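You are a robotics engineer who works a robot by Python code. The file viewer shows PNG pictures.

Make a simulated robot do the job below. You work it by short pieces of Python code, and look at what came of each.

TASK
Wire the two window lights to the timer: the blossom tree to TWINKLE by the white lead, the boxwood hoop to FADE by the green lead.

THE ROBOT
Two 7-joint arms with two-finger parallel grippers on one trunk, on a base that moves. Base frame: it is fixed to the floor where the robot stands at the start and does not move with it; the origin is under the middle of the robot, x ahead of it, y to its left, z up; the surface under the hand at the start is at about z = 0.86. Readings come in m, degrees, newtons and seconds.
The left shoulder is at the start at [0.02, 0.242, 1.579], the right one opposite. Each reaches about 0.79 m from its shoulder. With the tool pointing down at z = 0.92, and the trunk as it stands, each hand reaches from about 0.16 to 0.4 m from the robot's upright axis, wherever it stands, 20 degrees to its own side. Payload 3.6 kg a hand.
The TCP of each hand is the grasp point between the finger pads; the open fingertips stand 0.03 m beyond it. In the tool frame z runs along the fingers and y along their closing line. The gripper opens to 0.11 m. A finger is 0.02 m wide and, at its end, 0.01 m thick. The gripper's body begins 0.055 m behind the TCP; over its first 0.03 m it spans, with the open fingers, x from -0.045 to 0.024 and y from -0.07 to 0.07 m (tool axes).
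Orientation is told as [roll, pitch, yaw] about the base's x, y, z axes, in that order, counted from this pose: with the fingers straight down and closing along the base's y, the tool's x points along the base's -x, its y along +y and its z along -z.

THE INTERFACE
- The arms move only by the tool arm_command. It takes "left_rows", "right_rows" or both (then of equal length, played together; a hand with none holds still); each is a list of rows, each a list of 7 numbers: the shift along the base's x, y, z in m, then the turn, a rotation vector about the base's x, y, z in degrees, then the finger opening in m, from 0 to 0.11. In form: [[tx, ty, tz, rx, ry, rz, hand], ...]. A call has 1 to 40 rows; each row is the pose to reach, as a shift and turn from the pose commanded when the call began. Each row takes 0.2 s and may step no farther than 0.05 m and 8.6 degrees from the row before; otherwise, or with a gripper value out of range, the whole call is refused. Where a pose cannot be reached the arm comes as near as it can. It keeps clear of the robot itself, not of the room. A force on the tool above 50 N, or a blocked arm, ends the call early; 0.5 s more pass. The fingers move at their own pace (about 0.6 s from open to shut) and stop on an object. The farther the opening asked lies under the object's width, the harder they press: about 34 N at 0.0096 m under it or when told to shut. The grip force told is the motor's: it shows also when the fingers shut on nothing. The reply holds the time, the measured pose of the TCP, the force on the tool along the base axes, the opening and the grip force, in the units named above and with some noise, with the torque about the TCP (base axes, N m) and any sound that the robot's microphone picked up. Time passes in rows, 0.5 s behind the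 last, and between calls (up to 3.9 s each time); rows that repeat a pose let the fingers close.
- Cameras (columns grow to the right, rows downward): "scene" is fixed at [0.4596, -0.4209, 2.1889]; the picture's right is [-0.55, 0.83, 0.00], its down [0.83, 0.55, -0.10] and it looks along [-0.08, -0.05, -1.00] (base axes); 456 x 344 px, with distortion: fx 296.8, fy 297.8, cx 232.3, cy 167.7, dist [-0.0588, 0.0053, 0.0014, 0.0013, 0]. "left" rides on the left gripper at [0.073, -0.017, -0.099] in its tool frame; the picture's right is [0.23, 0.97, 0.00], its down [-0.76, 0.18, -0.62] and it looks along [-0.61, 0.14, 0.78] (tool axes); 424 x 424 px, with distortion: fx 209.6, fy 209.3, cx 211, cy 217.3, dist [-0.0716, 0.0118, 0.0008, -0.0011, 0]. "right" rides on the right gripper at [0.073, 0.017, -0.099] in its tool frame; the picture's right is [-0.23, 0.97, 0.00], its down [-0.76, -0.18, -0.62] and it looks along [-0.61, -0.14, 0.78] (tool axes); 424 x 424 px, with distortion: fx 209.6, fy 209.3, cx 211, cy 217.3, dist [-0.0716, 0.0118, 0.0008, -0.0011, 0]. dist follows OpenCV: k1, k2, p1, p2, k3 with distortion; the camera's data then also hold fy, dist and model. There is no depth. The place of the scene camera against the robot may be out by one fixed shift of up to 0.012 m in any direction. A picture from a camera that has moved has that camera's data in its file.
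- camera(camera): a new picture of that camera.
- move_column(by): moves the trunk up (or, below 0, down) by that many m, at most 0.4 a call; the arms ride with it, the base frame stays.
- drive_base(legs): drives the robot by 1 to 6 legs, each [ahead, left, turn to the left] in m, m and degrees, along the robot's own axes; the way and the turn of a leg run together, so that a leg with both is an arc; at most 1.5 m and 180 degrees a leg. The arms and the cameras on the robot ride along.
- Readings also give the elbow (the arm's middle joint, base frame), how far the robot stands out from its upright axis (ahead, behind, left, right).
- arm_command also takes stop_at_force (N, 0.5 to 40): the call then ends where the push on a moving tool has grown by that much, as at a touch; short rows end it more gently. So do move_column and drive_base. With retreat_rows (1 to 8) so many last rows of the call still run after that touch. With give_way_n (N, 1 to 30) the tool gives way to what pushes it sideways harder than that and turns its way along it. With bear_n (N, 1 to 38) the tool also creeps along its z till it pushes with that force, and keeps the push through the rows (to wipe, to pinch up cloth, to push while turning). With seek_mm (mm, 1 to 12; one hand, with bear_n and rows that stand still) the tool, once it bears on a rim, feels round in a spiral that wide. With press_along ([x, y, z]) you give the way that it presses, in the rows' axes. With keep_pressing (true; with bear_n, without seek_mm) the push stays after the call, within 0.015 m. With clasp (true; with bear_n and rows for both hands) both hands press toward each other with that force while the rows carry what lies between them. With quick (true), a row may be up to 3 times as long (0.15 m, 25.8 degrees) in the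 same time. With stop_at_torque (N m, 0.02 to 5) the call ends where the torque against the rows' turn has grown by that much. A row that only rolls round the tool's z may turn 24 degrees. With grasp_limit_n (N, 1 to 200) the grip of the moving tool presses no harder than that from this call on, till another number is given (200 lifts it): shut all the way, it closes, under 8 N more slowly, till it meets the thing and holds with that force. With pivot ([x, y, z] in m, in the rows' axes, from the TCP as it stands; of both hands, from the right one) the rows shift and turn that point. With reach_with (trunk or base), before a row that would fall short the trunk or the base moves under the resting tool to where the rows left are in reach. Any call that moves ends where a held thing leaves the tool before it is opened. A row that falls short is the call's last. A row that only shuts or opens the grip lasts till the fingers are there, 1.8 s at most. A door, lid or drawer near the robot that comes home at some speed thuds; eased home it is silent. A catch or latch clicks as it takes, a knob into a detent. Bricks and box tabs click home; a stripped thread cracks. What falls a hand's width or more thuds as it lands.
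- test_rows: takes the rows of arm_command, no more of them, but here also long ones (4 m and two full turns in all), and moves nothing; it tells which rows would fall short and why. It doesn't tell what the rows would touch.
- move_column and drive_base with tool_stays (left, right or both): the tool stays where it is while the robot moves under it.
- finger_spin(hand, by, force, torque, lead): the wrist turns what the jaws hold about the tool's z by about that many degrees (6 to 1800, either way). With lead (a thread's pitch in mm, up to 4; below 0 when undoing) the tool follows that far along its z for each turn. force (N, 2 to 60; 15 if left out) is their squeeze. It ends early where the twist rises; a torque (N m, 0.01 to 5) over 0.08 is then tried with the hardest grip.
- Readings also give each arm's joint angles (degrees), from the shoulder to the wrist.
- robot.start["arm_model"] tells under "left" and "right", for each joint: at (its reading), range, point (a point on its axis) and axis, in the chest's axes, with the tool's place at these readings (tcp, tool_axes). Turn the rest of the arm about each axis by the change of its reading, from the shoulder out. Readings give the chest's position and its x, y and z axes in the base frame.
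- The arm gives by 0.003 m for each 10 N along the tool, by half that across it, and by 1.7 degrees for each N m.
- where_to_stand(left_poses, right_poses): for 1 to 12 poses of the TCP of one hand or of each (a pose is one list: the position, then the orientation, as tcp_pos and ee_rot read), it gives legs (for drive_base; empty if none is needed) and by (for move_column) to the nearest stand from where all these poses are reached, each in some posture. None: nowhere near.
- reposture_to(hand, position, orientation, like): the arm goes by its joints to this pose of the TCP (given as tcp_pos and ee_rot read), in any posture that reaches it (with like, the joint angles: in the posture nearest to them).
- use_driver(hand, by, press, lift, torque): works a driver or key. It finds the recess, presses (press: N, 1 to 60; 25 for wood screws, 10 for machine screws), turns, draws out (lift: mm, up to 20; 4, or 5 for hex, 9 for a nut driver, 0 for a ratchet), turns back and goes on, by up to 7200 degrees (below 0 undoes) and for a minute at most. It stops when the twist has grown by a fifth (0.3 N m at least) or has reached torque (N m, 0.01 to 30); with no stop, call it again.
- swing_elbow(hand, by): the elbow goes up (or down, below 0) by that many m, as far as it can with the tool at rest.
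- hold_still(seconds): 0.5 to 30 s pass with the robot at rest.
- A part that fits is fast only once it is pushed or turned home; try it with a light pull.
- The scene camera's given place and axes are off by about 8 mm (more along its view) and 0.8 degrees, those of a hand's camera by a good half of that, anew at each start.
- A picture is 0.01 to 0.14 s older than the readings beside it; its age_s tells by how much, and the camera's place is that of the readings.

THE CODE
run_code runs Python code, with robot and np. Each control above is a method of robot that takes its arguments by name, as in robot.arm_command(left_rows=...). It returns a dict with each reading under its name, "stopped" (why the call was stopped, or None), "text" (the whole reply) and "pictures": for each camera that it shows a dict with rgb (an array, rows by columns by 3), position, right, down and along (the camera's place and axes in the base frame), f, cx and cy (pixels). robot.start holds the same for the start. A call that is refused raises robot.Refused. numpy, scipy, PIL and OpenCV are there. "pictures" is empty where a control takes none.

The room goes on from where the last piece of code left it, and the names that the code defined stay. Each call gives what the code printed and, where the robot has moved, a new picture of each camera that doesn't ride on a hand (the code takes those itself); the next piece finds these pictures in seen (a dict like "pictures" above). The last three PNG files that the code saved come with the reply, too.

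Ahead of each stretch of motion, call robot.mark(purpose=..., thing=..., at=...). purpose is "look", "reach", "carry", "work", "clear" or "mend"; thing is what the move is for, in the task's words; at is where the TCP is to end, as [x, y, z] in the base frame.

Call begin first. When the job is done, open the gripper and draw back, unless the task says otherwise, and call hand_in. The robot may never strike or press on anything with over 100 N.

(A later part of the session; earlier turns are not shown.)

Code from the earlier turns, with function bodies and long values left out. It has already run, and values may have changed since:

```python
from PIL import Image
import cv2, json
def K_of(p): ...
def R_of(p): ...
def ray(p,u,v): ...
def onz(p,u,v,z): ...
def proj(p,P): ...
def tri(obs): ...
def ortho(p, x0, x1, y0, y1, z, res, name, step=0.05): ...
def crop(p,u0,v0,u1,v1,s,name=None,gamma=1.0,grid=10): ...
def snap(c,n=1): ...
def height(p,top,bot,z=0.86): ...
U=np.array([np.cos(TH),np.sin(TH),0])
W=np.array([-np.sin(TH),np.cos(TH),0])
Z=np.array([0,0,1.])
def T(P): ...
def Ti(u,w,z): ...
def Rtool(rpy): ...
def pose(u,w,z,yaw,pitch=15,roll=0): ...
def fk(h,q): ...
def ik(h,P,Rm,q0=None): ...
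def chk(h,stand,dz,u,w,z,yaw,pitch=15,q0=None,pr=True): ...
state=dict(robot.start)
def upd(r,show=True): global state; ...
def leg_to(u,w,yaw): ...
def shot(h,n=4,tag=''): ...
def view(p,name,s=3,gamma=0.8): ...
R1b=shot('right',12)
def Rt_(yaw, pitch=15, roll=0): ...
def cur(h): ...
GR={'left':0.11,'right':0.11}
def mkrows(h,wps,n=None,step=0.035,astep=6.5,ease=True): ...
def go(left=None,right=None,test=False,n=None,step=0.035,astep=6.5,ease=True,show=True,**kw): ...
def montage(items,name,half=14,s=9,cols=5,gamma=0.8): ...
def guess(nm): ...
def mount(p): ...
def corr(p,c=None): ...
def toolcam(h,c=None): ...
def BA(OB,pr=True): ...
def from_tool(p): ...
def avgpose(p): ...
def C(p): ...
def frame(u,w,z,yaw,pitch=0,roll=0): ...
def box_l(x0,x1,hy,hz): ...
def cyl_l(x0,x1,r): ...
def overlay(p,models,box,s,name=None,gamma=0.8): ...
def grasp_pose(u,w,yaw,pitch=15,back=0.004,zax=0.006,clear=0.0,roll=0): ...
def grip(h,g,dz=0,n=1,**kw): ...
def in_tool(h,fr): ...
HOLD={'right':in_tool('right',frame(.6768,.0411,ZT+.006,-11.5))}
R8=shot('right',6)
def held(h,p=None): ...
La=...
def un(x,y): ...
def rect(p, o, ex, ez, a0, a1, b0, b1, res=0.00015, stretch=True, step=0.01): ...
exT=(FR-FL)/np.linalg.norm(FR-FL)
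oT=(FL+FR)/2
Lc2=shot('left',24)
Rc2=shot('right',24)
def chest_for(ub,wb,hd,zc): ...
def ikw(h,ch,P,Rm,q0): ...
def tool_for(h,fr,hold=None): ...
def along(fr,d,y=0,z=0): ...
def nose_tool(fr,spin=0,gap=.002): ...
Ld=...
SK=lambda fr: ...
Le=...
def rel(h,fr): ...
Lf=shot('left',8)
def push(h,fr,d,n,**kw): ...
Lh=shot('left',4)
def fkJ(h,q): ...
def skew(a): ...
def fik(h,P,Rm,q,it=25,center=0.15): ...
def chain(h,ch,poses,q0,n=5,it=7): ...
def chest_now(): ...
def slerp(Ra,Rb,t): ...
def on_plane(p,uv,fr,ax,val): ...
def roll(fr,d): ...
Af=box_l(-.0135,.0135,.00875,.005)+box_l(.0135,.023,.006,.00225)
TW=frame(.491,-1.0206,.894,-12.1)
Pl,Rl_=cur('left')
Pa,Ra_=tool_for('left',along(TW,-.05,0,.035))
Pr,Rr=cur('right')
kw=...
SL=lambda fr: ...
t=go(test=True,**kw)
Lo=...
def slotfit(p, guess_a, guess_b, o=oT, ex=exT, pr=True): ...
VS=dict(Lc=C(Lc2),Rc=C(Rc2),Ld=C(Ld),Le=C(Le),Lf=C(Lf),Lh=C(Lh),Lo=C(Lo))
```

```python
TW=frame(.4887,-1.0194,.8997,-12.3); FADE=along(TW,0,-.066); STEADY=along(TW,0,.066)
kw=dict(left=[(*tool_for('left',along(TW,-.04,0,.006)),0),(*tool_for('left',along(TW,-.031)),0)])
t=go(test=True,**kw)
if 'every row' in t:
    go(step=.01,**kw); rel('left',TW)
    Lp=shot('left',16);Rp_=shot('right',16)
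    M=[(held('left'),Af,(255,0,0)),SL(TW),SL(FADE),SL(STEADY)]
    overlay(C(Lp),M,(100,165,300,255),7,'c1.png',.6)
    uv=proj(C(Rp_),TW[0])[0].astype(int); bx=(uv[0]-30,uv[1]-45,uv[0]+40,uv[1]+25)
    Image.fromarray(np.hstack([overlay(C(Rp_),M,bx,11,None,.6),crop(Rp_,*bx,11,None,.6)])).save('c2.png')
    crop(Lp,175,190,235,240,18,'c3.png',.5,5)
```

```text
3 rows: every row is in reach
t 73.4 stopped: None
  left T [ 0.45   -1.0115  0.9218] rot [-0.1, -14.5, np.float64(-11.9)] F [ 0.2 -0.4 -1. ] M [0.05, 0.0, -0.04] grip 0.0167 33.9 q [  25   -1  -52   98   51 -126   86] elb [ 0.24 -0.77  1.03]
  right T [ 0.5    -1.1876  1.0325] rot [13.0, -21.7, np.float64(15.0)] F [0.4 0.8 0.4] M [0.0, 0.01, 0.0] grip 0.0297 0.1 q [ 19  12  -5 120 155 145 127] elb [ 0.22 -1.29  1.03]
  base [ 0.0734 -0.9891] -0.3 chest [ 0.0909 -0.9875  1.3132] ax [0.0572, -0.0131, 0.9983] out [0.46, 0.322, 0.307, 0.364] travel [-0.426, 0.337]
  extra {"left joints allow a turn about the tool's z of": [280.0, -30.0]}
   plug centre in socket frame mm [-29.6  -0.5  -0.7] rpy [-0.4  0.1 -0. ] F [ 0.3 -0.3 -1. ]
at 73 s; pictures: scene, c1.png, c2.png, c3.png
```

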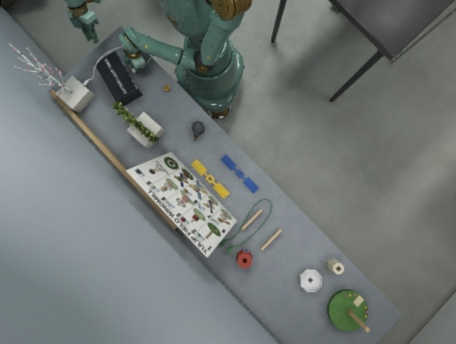

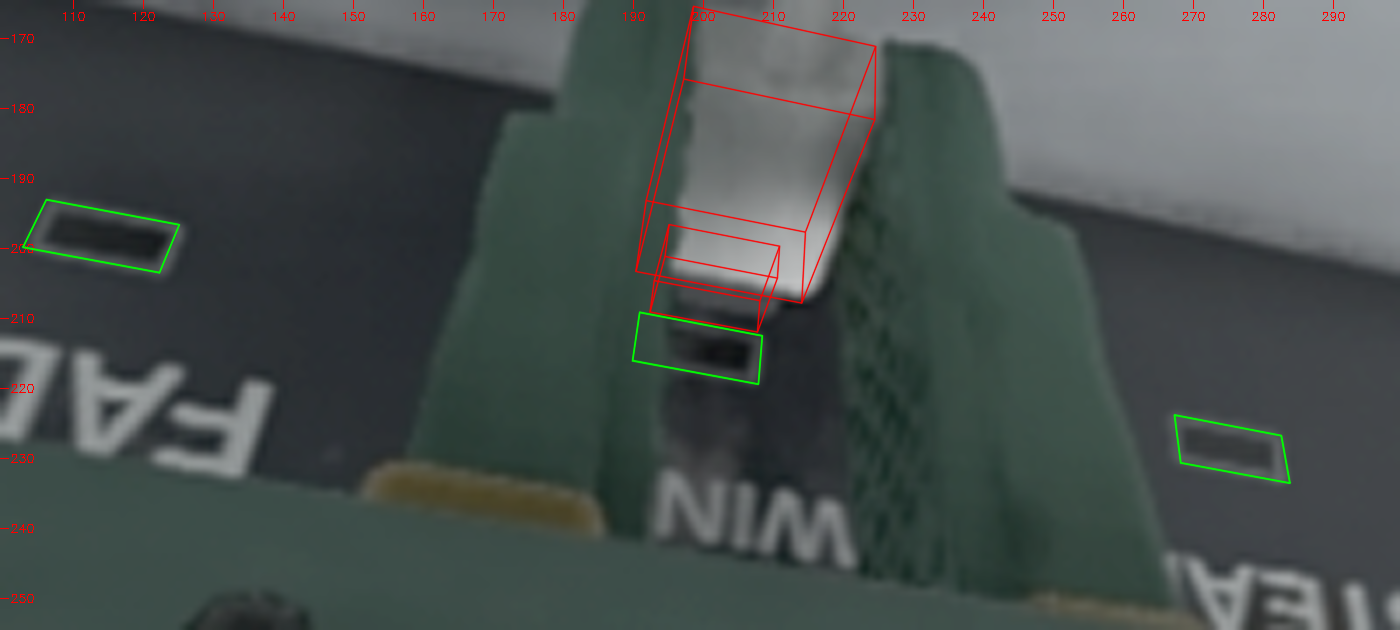

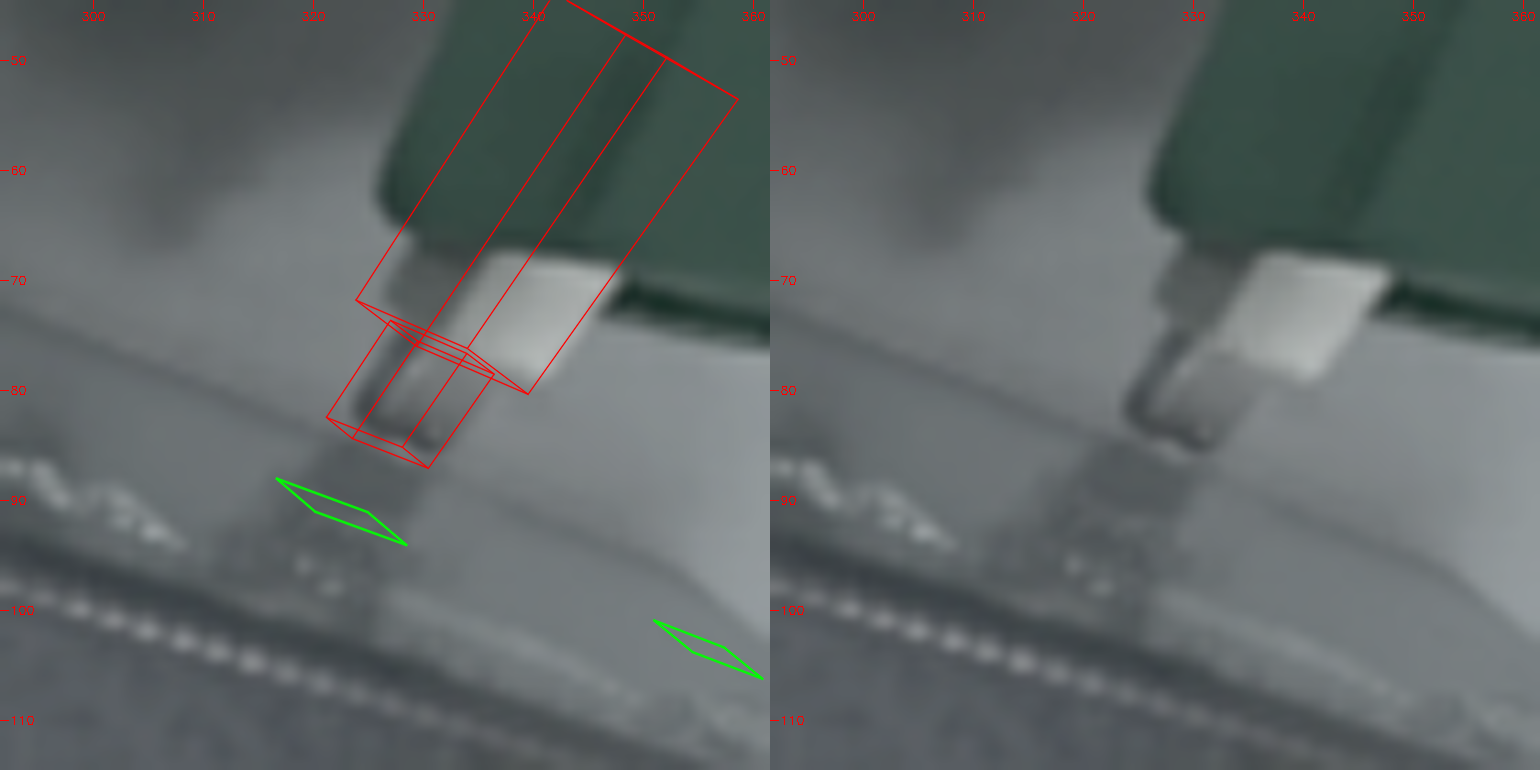

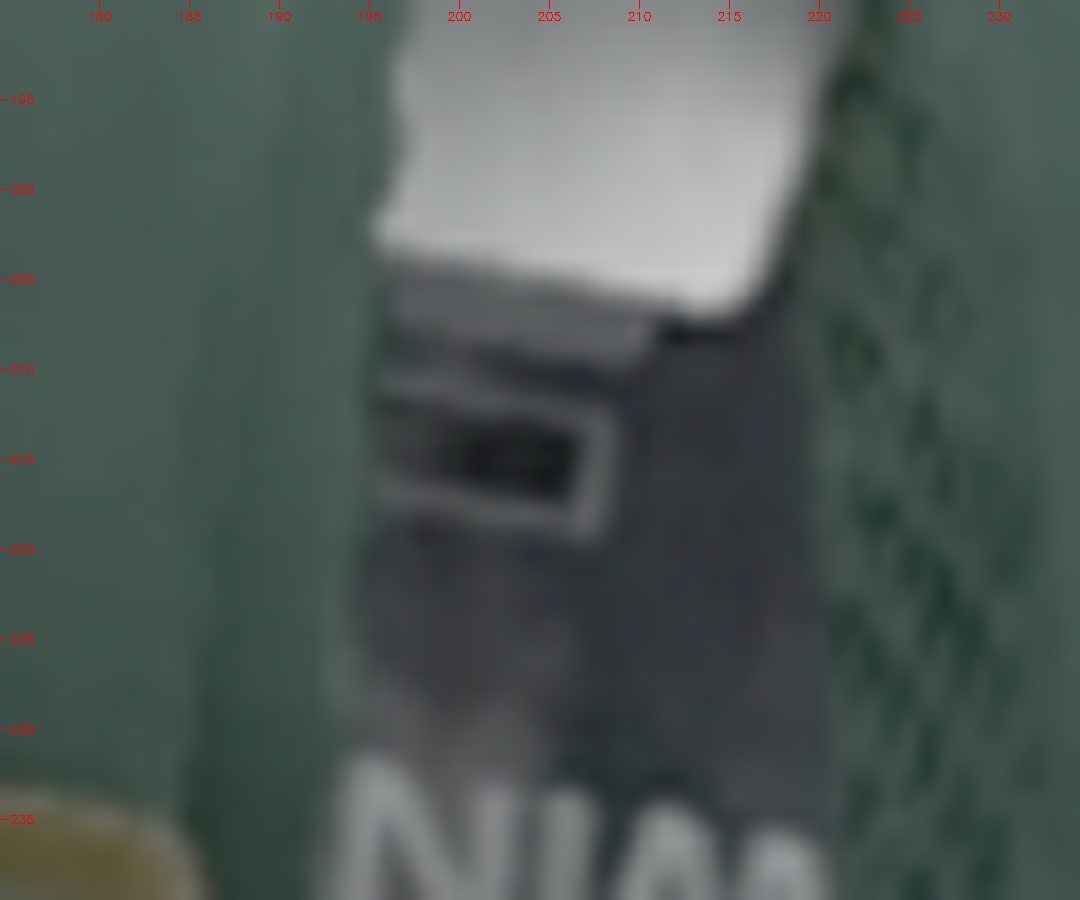

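```python
HOLD['left']=(HOLD['left'][0]+HOLD['left'][1]@np.array([0,.001,0]),HOLD['left'][1])
robot.mark(purpose='work',thing='white lead into TWINKLE',at=list(map(float,tool_for('left',along(TW,-.0135))[0])))
r=go(left=[(*tool_for('left',along(TW,-.0265)),0),(*tool_for('left',along(TW,-.013)),0)],step=.002,ease=False,stop_at_force=4); rel('left',TW)
Lq=shot('left',8);Rq_=shot('right',8)
M=[(held('left'),Af,(255,0,0)),SL(TW),SL(FADE),SL(STEADY)]
overlay(C(Lq),M,(100,165,300,255),7,'c1.png',.6)
Image.fromarray(np.hstack([overlay(C(Rq_),M,bx,11,None,.6),crop(Rq_,*bx,11,None,.6)])).save('c2.png')
```

```text
t 75.5 stopped: stopped in row 8 (left hand): the force on the tool changed by as much as was asked; the commanded pose now lies on the row's line, as far along as the tool got
  left T [ 0.4588 -1.0143  0.9228] rot [0.4, -14.6, np.float64(-11.9)] F [-0.7  1.1  1.3] M [0.04, -0.03, 0.02] grip 0.0167 34.3 q [  26   -2  -52   96   51 -125   86] elb [ 0.25 -0.78  1.03]
  right T [ 0.4998 -1.1875  1.0326] rot [13.0, -21.7, np.float64(15.0)] F [-0.   0.1  0.4] M [-0.01, -0.03, 0.01] grip 0.0297 0.1 q [ 19  12  -5 120 155 145 127] elb [ 0.22 -1.29  1.03]
  base [ 0.0734 -0.9891] -0.3 chest [ 0.0907 -0.9875  1.3132] ax [0.057, -0.013, 0.9983] out [0.459, 0.322, 0.306, 0.364] travel [-0.426, 0.337]
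  extra {"left joints allow a turn about the tool's z of": [280.0, -30.0], 'stopped in row 8 (left hand)': "the force on the tool changed by as much as was asked; the commanded pose now lies on the row's line, as far along as the tool got"}
   plug centre in socket frame mm [-20.4  -0.1   0.3] rpy [0.1 0.  0.1] F [-0.9  0.9  1.3]
at 76 s; pictures: scene, c1.png, c2.png
```

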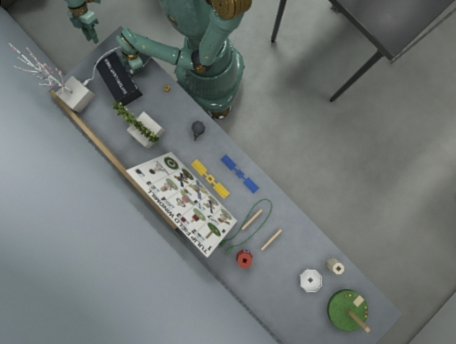

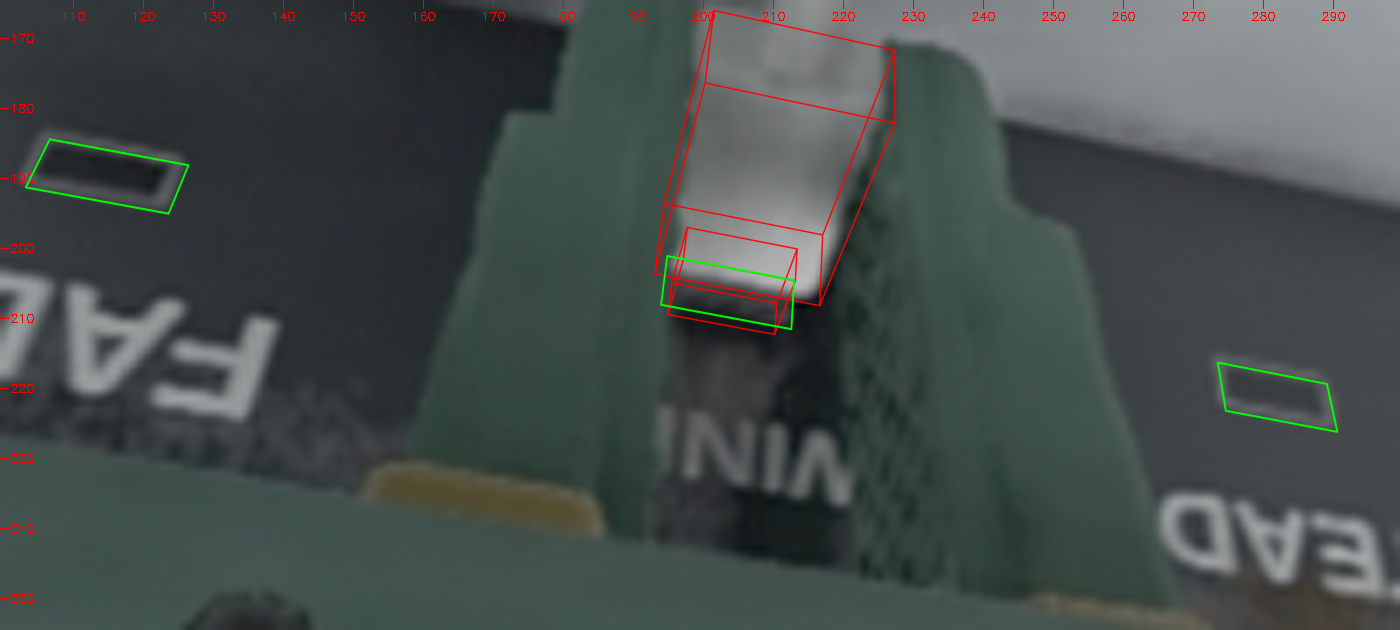

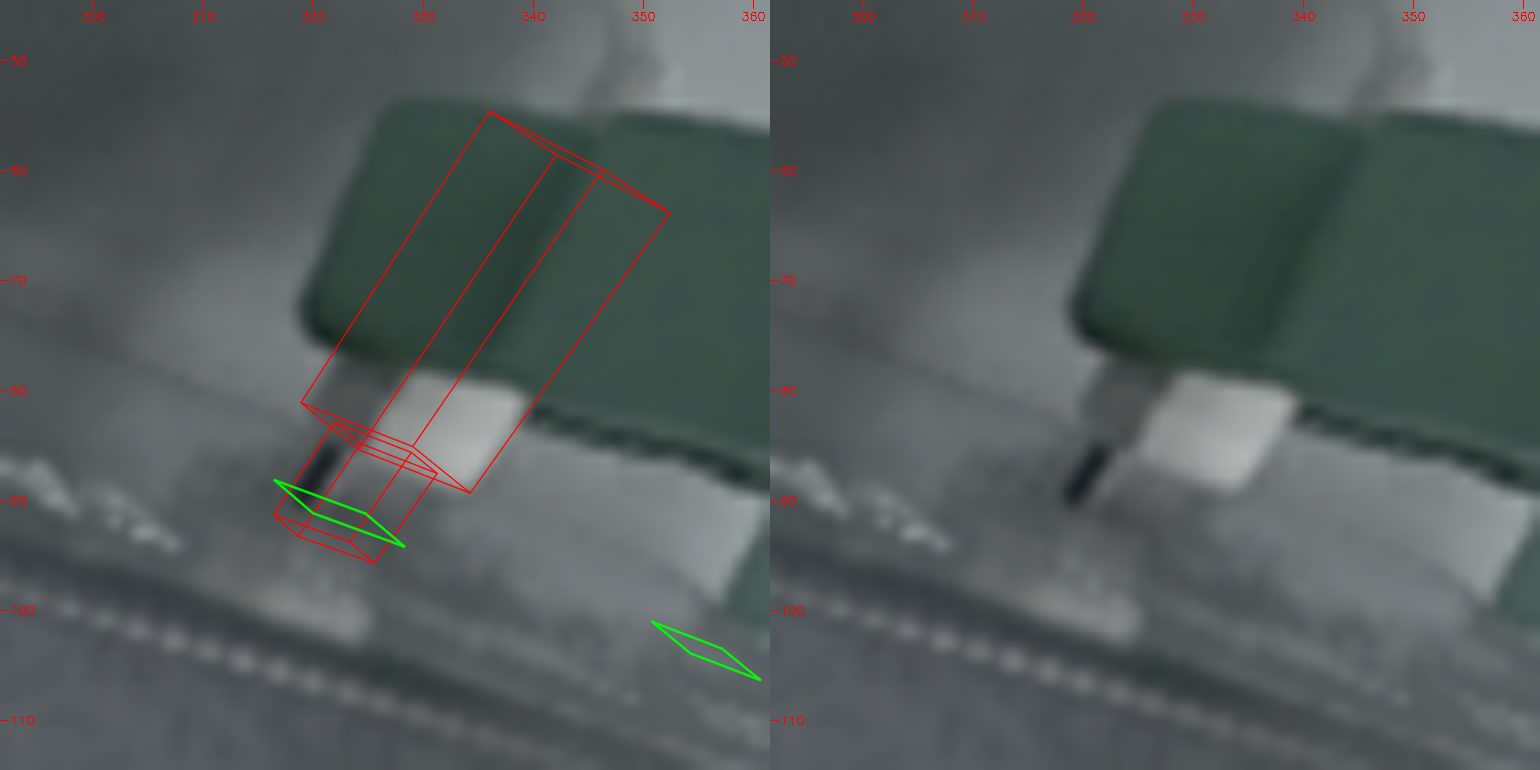

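```python
r=push('left',TW,.0105,8,stop_at_force=16)
Lr=shot('left',8);Rr_=shot('right',8)
M=[(held('left'),Af,(255,0,0)),SL(TW),SL(FADE),SL(STEADY)]
overlay(C(Lr),M,(100,165,300,255),7,'c1.png',.6)
Image.fromarray(np.hstack([overlay(C(Rr_),M,bx,11,None,.6),crop(Rr_,*bx,11,None,.6)])).save('c2.png')
```

```text
t 77.3 stopped: None
  left T [ 0.4665 -1.0152  0.924 ] rot [0.7, -14.2, np.float64(-12.0)] F [-9.6  4.5  1.6] M [0.16, 0.12, 0.06] grip 0.0167 34.5 q [  28   -2  -51   94   52 -124   85] elb [ 0.26 -0.78  1.04]
  right T [ 0.4975 -1.1877  1.0326] rot [13.0, -21.8, np.float64(15.0)] F [-0.2 -0.5 -0.5] M [0.0, 0.04, 0.02] grip 0.0297 0.0 q [ 19  12  -5 120 155 145 127] elb [ 0.22 -1.29  1.03]
  base [ 0.0734 -0.9891] -0.3 chest [ 0.0904 -0.9872  1.3129] ax [0.0562, -0.0123, 0.9983] out [0.458, 0.322, 0.306, 0.364] travel [-0.426, 0.337]
  extra {"left joints allow a turn about the tool's z of": [280.0, -30.0], 'heard': 'snap'}
   plug centre in socket frame mm [-12.8   0.7   1.5] rpy [0.4 0.4 0.1] F [-10.4   2.4   1.6]
at 77 s; pictures: scene, c1.png, c2.png
```

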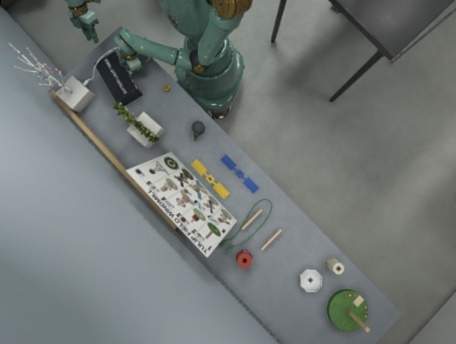

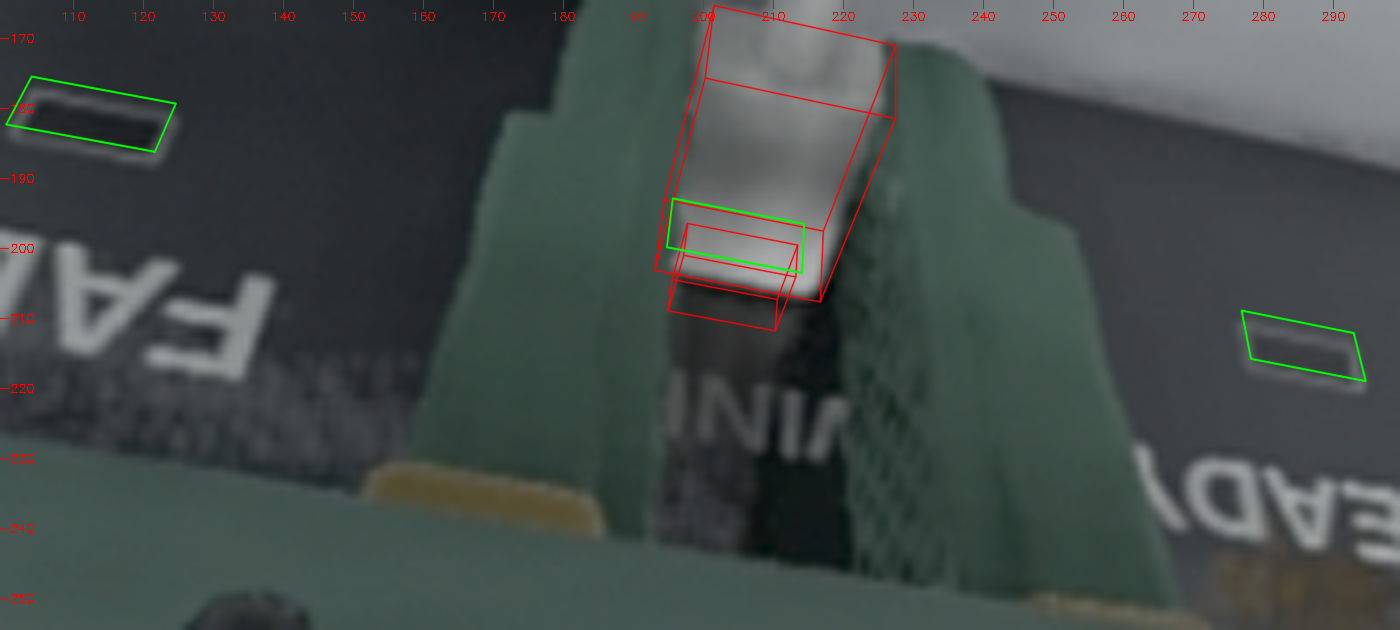

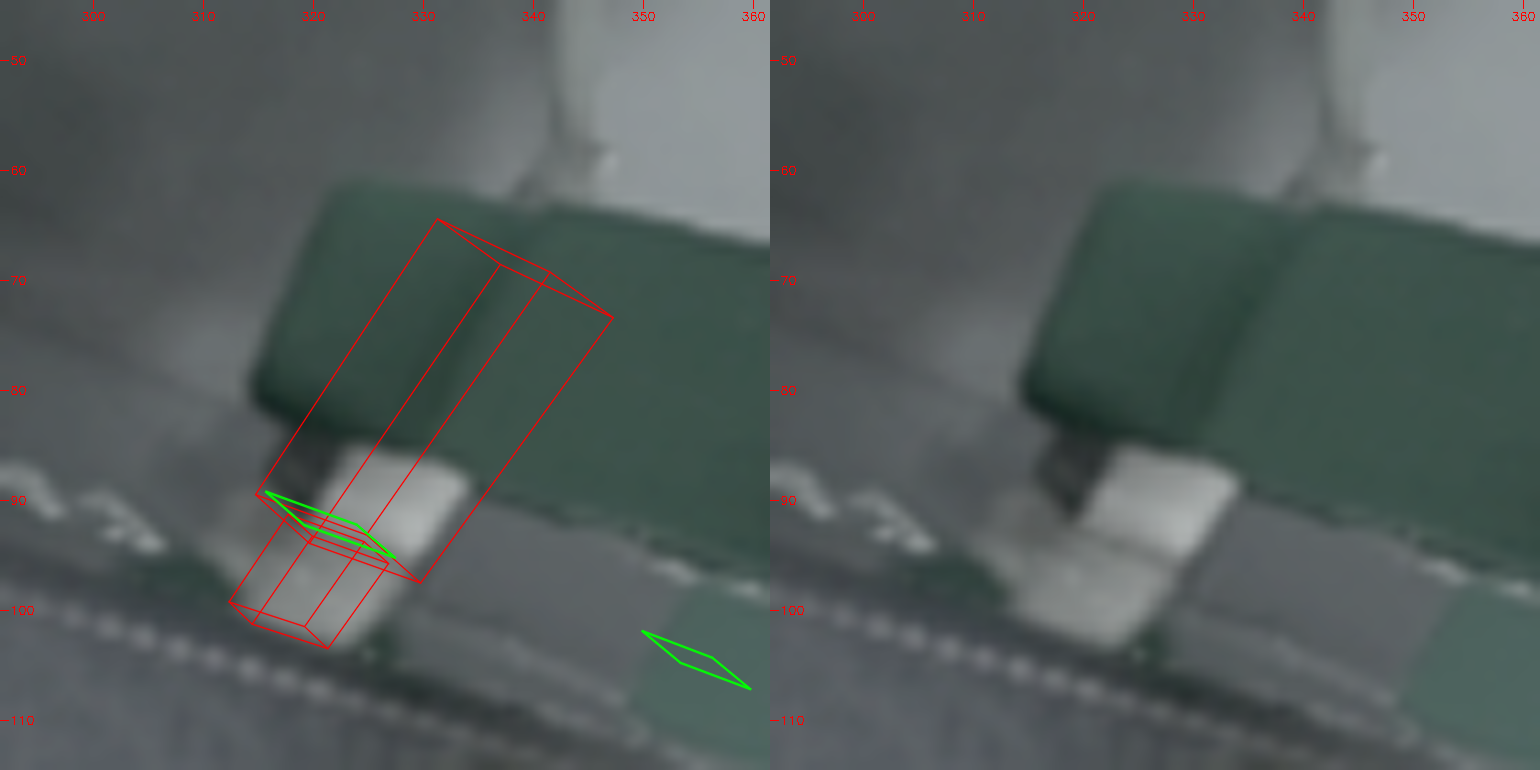

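```python
a=TW[1][:,0]
rows=[list(map(float,-a*d))+[0,0,0,0] for d in (.0015,.003,.0043,.0043,.0043,.0043)]
r=upd(robot.arm_command(left_rows=rows)); rel('left',TW); print(TW[1].T@np.array(r['left_mean force']))
Sw=shot('scene',8)
crop(Sw,190,180,310,280,10,'c1.png',.8)
Image.fromarray(np.hstack([crop(R8,120,130,220,230,8,None,.7),crop(La,40,40,140,140,8,None,.7)])).save('c2.png')
```

```text
t 78.6 stopped: None
  left T [ 0.4664 -1.0152  0.9238] rot [0.6, -14.6, np.float64(-12.0)] F [2.  2.4 1.5] M [0.04, 0.0, 0.03] grip 0.0167 34.5 q [  27   -2  -52   94   51 -124   85] elb [ 0.25 -0.78  1.03]
  right T [ 0.5009 -1.1872  1.0311] rot [13.0, -21.8, np.float64(15.0)] F [0.3 1.  0.3] M [0.03, -0.03, 0.01] grip 0.0297 0.0 q [ 19  12  -5 120 155 145 127] elb [ 0.22 -1.29  1.03]
  base [ 0.0735 -0.9891] -0.3 chest [ 0.0918 -0.9889  1.3134] ax [0.0573, -0.013, 0.9983] out [0.46, 0.322, 0.306, 0.364] travel [-0.426, 0.337]
  extra {'left_mean force': [0.38, 1.59, 0.55], 'right_mean force': [0.07, -0.02, -0.05], "left joints allow a turn about the tool's z of": [280.0, -30.0]}
   plug centre in socket frame mm [-12.8   0.7   1.3] rpy [0.3 0.  0. ] F [1.5 2.8 1.5]
[-0.32443856  1.60226078  0.55      ]
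at 79 s; pictures: scene, c1.png, c2.png
```

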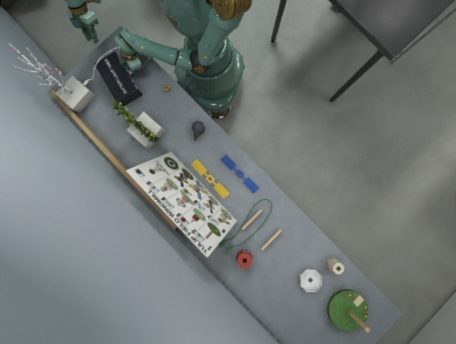

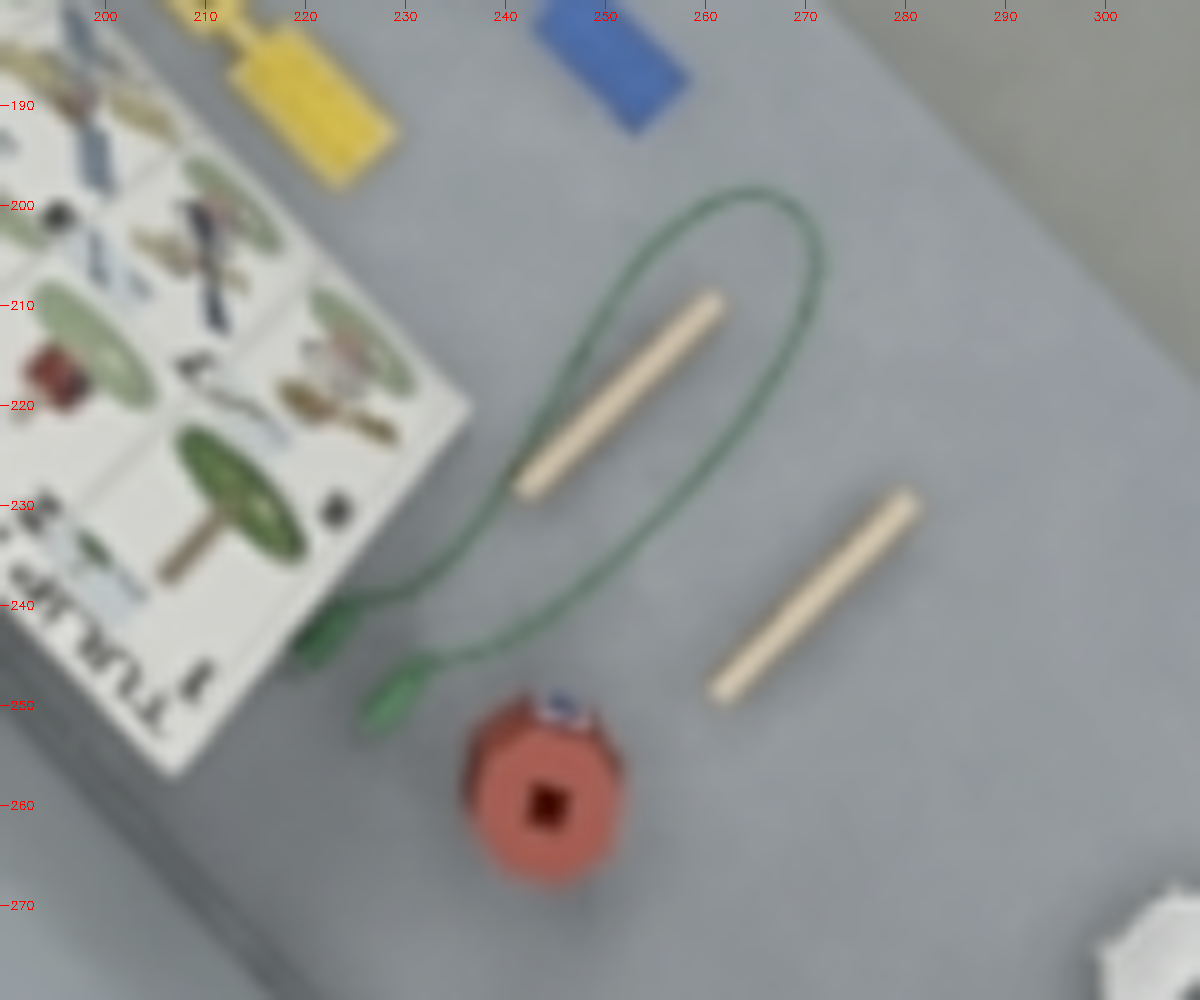

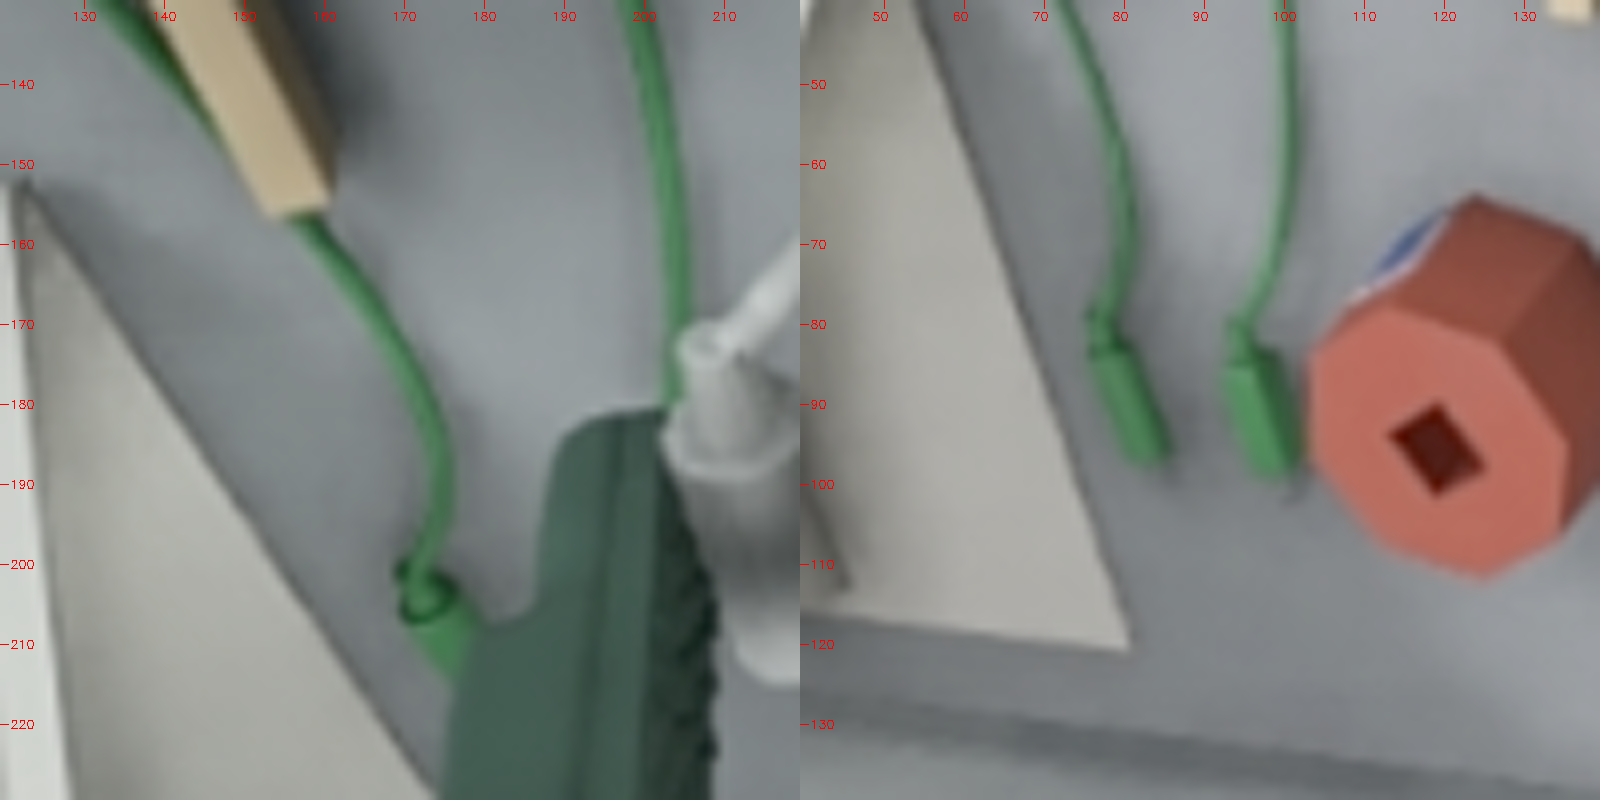

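```python
rows=[list(map(float,-a*.0008))+[0,0,0,0]]*4
r=upd(robot.arm_command(left_rows=rows)); rel('left',TW); print(TW[1].T@np.array(r['left_mean force']))
def orthoT(p,u0,u1,w0,w1,z,res,step=.05,gamma=.8):
    us=np.arange(u1,u0,-res); ws=np.arange(w1,w0,-res); A_,B_=np.meshgrid(us,ws,indexing='ij')
    Pp=A_[...,None]*U+B_[...,None]*W+z*Z
    uv=proj(p,Pp.reshape(-1,3)).reshape(len(us),len(ws),2).astype(np.float32)
    im=np.ascontiguousarray((255*(cv2.remap(p['rgb'],uv[...,0],uv[...,1],cv2.INTER_CUBIC)/255.)**gamma).astype(np.uint8))
    for x in np.arange(np.ceil(u0/step)*step,u1,step):
        r=min(int(round((u1-x)/res)),len(us)-1); im[r,::6]=(255,255,0); cv2.putText(im,f'{x:.2f}',(2,r-2),0,0.45,(255,0,0),1)
    for y in np.arange(np.ceil(w0/step)*step,w1,step):
        c=min(int(round((w1-y)/res)),len(ws)-1); im[::6,c]=(255,255,0); cv2.putText(im,f'{y:.2f}',(c+2,12),0,0.45,(255,0,0),1)
    return im
Image.fromarray(orthoT(C(R1b),.35,.82,-.3,.2,.862,.0005)).save('c1.png')
cr=C(R1b); g=cr['rgb'].astype(int)
pts=[(230.3,193.5),(234.7,183),(232,168),(225,152),(212,130),(202,108),(197.7,85),(201,65),(215,56.7),(230,63),(243,85),(252,115),(256.3,148),(254.5,176),(248.5,190)]
Q=np.array([T(onz(cr,*uv,.862)) for uv in pts]); print(Q[:,:2].tolist(),np.linalg.norm(np.diff(Q,axis=0),axis=1).sum())
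```

```text
t 79.5 stopped: None
  left T [ 0.4662 -1.0152  0.9237] rot [0.6, -14.7, np.float64(-11.8)] F [5.  1.6 1.2] M [0.03, -0.14, 0.06] grip 0.0167 34.1 q [  27   -2  -52   95   51 -124   85] elb [ 0.25 -0.78  1.03]
  right T [ 0.5012 -1.1872  1.031 ] rot [13.0, -21.8, np.float64(15.0)] F [ 0.   0.7 -0.6] M [0.0, 0.02, 0.01] grip 0.0297 0.1 q [ 19  12  -5 120 155 145 127] elb [ 0.22 -1.29  1.03]
  base [ 0.0735 -0.9891] -0.3 chest [ 0.0923 -0.9888  1.3134] ax [0.0577, -0.0131, 0.9982] out [0.46, 0.322, 0.306, 0.364] travel [-0.426, 0.337]
  extra {'left_mean force': [4.94, 1.28, 0.55], 'right_mean force': [-0.44, -0.21, 0.2], "left joints allow a turn about the tool's z of": [280.0, -30.0]}
   plug centre in socket frame mm [-12.9   0.6   1.2] rpy [ 0.3 -0.1  0.2] F [4.5 2.6 1.2]
[3.94254236 3.24011724 0.55      ]
[[0.6907, -0.1905], [0.6665, -0.1765], [0.6305, -0.1761], [0.5937, -0.1835], [0.5467, -0.1987], [0.5058, -0.207], [0.4696, -0.2048], [0.4435, -0.1923], [0.4378, -0.1683], [0.4513, -0.1471], [0.4865, -0.1319], [0.5369, -0.1233], [0.5992, -0.1226], [0.6592, -0.1328], [0.6908, -0.1495]] 0.5560101388447443
at 80 s; pictures: scene, c1.png
```

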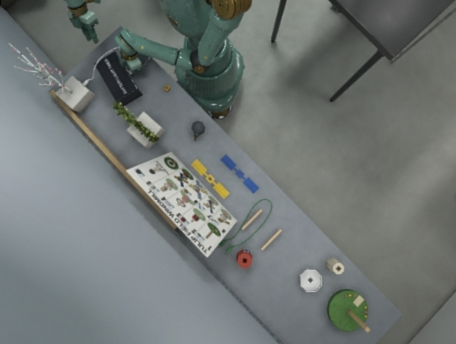

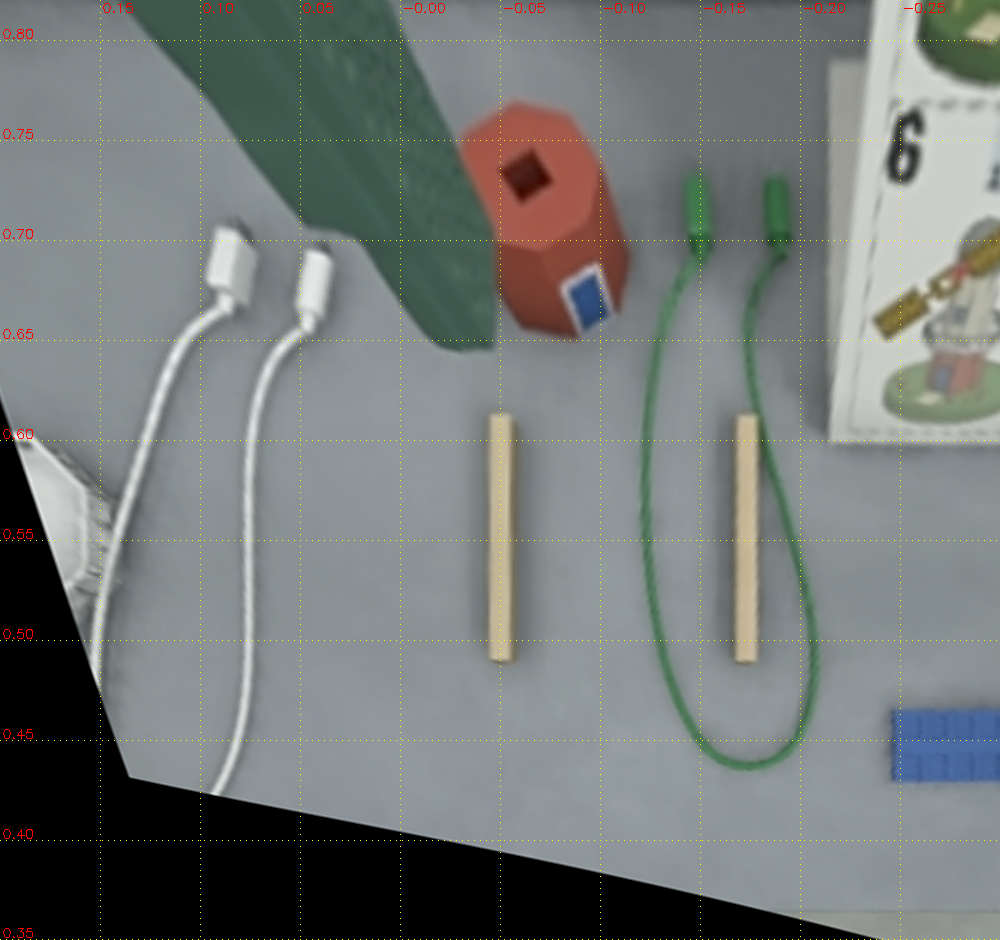

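```python
Pl,Rl_=cur('left'); Pr,Rr=cur('right')
b=T([*state['robot x, y, heading'][:2],0])
wL=[(Pl+Ti(-.006,0,.05),Rl_,.036),(Ti(b[0]+.41,b[1]+.06,1.03),Rt_(-10),.036),(Ti(b[0]+.44,b[1]+.135,1.05),Rt_(-8),.032)]
wR=[(Pr+Ti(0,.005,.012),slerp(Rr,Rt_(90,0),.3),.03),(Ti(b[0]+.41,b[1]-.085,1.02),Rt_(90,0),.03)]
GR['left']=.036; t=go(test=True,left=wL,right=wR); GR['left']=0
ch=chest_for(.03,-.09,0,1.313)
for o in chain('right',ch,[(Ti(.44,-.174,1.02),Rt_(90,0)),(Ti(.4375,-.174,.89),Rt_(90,0)),(Ti(.47,-.174,1.0),Rt_(90,0)),(Ti(.58,-.174,1.12),Rt_(90,0))],state['right_joint angles']): print(o)
if 'every row' in t:
    robot.mark(purpose='clear',thing='white lead, flat plug',at=list(map(float,wL[-1][0])))
    upd(robot.arm_command(left_rows=[list(map(float,a*.0011))+[0,0,0,.036]]*2),False); GR['left']=.036
    go(left=wL,right=wR)
    Ls=shot('left',6);Rs=shot('right',6)
    crop(Ls,0,0,424,300,3,'c1.png',.7,20);crop(Rs,0,0,424,300,3,'c2.png',.7,20)
```

```text
16 rows: every row is in reach
(0.0, 3, [45, 16, -49, 105, 155, 161, 79], [0.29, -0.39, 1.1])
(0.0, 24, [21, 1, -30, 92, 139, 136, 70], [0.19, -0.32, 1.02])
(0.0, 3, [41, 10, -41, 97, 143, 161, 66], [0.28, -0.36, 1.08])
(0.0, 3, [68, 4, -40, 68, 151, 161, 58], [0.36, -0.33, 1.2])
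t 84.9 stopped: None
  left T [ 0.5139 -0.8536  1.0496] rot [-0.1, -14.9, np.float64(-8.2)] F [-0.1 -0.1  0. ] M [0.01, -0.01, -0.01] grip 0.0317 0.0 q [  57   34  -61  114   95 -124  101] elb [ 0.34 -0.6   1.16]
  right T [ 0.4841 -1.0727  1.0198] rot [0.1, 0.2, np.float64(89.8)] F [-0.1 -0.3 -0.1] M [0.0, -0.02, 0.01] grip 0.0297 0.1 q [ 48  17 -52 104 162 155  86] elb [ 0.34 -1.3   1.1 ]
  base [ 0.0734 -0.9891] -0.3 chest [ 0.0918 -0.9888  1.3135] ax [0.0573, -0.0129, 0.9983] out [0.474, 0.322, 0.466, 0.379] travel [-0.426, 0.337]
  extra {"left joints allow a turn about the tool's z of": [270.0, -70.0], "right joints allow a turn about the tool's z of": [90.0, -260.0]}
at 85 s; pictures: scene, c1.png, c2.png
```

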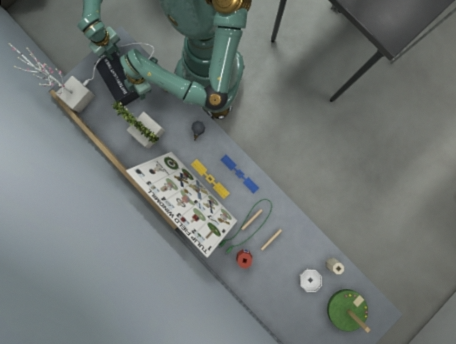

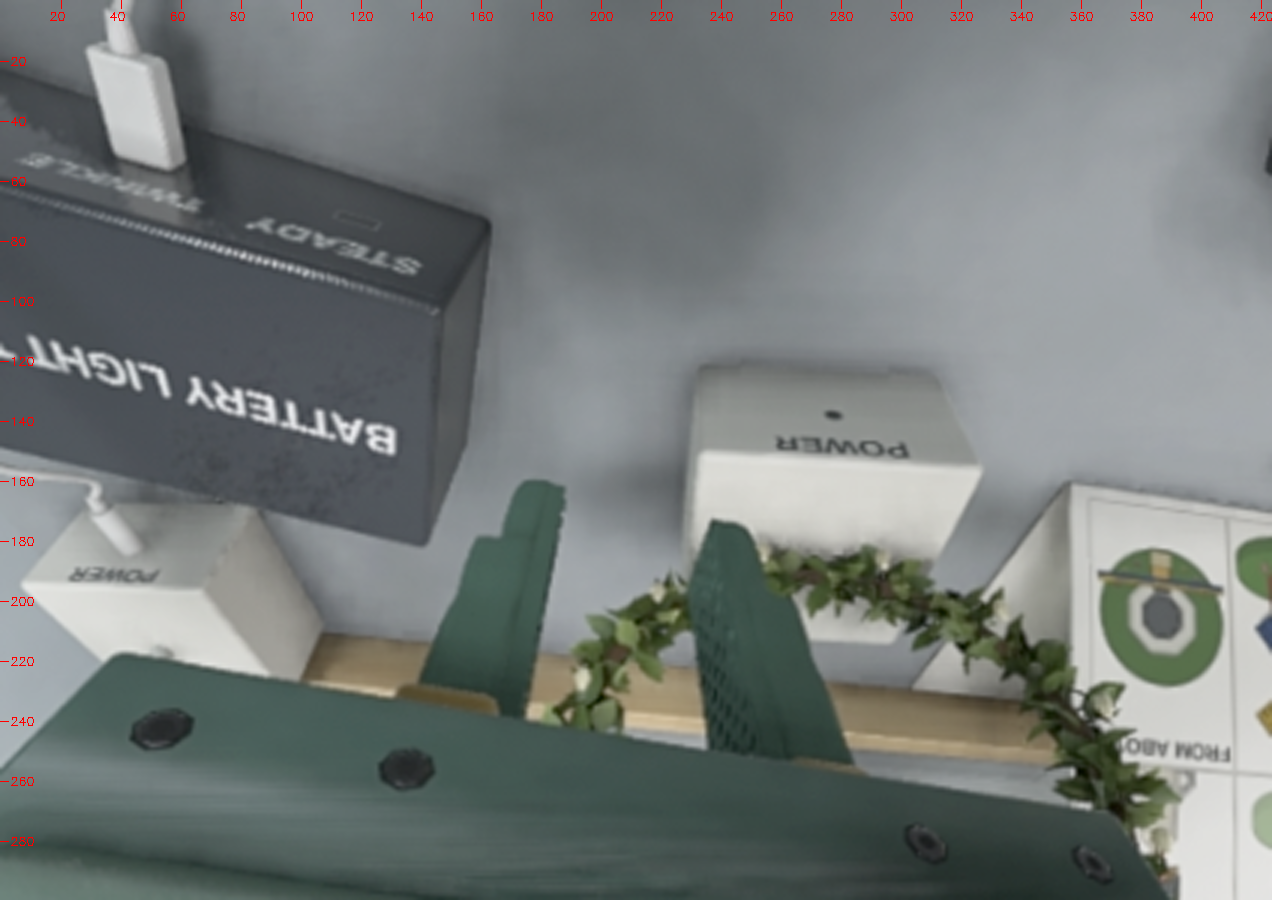

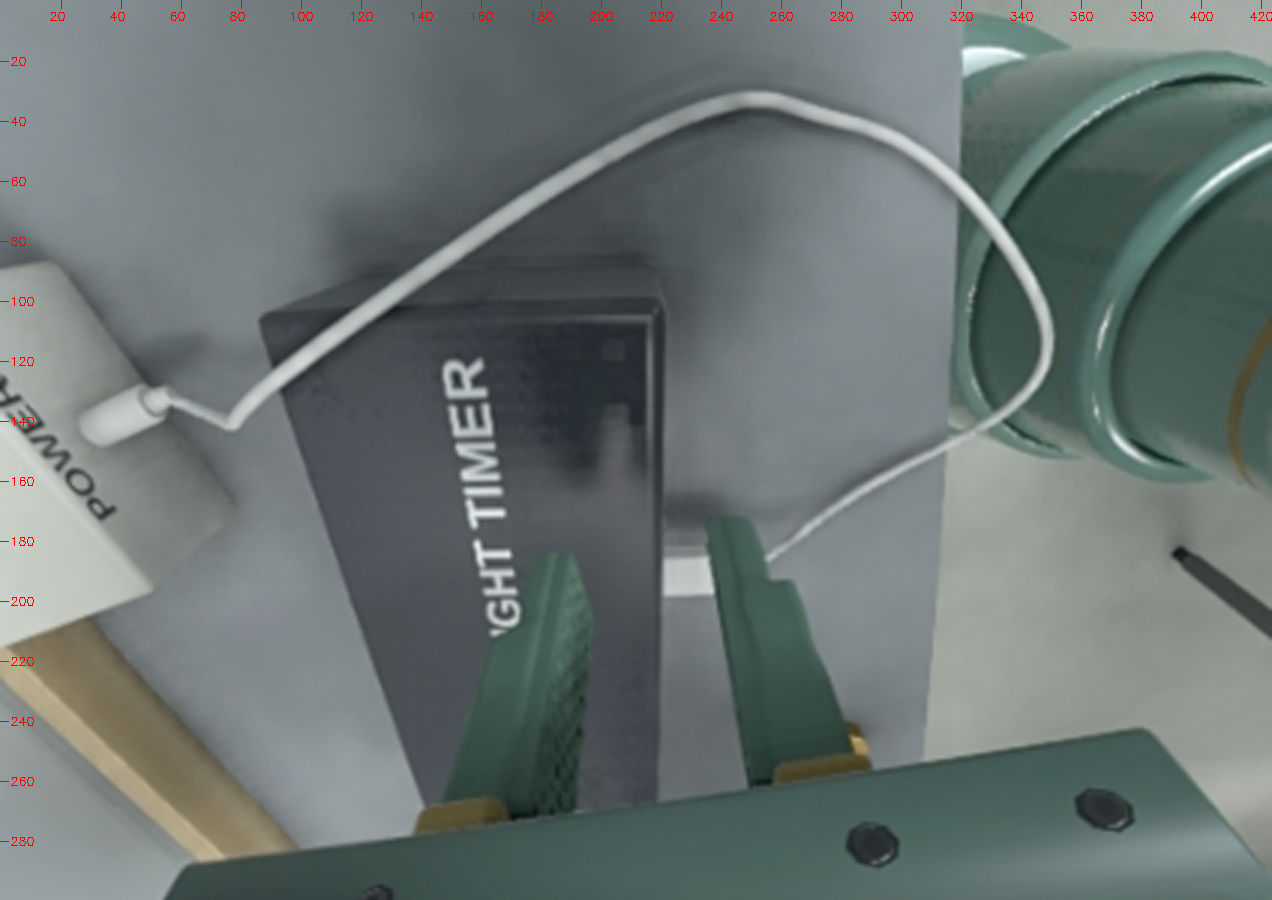

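```python
robot.mark(purpose='reach',thing='green lead',at=list(map(float,Ti(.4375,-.174,.89))))
upd(robot.drive_base(legs=[leg_to(.04,-.09,0)]))
Rt1=shot('right',6);Lt1=shot('left',6)
crop(Rt1,0,0,424,300,3,'c1.png',.7,20)
Image.fromarray(orthoT(C(Rt1),.38,.55,-.26,-.09,.862,.0002,.02)).save('c2.png')
```

```text
t 90.5 stopped: None
  left T [0.4791 0.0455 1.0515] rot [-0.2, -14.8, np.float64(-7.7)] F [0.5 0.2 0.8] M [-0.02, 0.02, 0.0] grip 0.0317 0.0 q [  57   34  -61  114   95 -124  101] elb [0.3  0.3  1.16]
  right T [ 0.4502 -0.1745  1.0197] rot [0.0, 0.2, np.float64(90.2)] F [-0.2  0.4  0.4] M [0.0, 0.03, 0.01] grip 0.0297 0.0 q [ 48  17 -52 104 162 155  86] elb [ 0.3 -0.4  1.1]
  base [ 0.0346 -0.0891] -0.0 chest [ 0.0574 -0.0911  1.312 ] ax [0.0578, -0.0117, 0.9983] out [0.474, 0.324, 0.467, 0.378] travel [-0.426, 0.337]
at 91 s; pictures: scene, c1.png, c2.png
```

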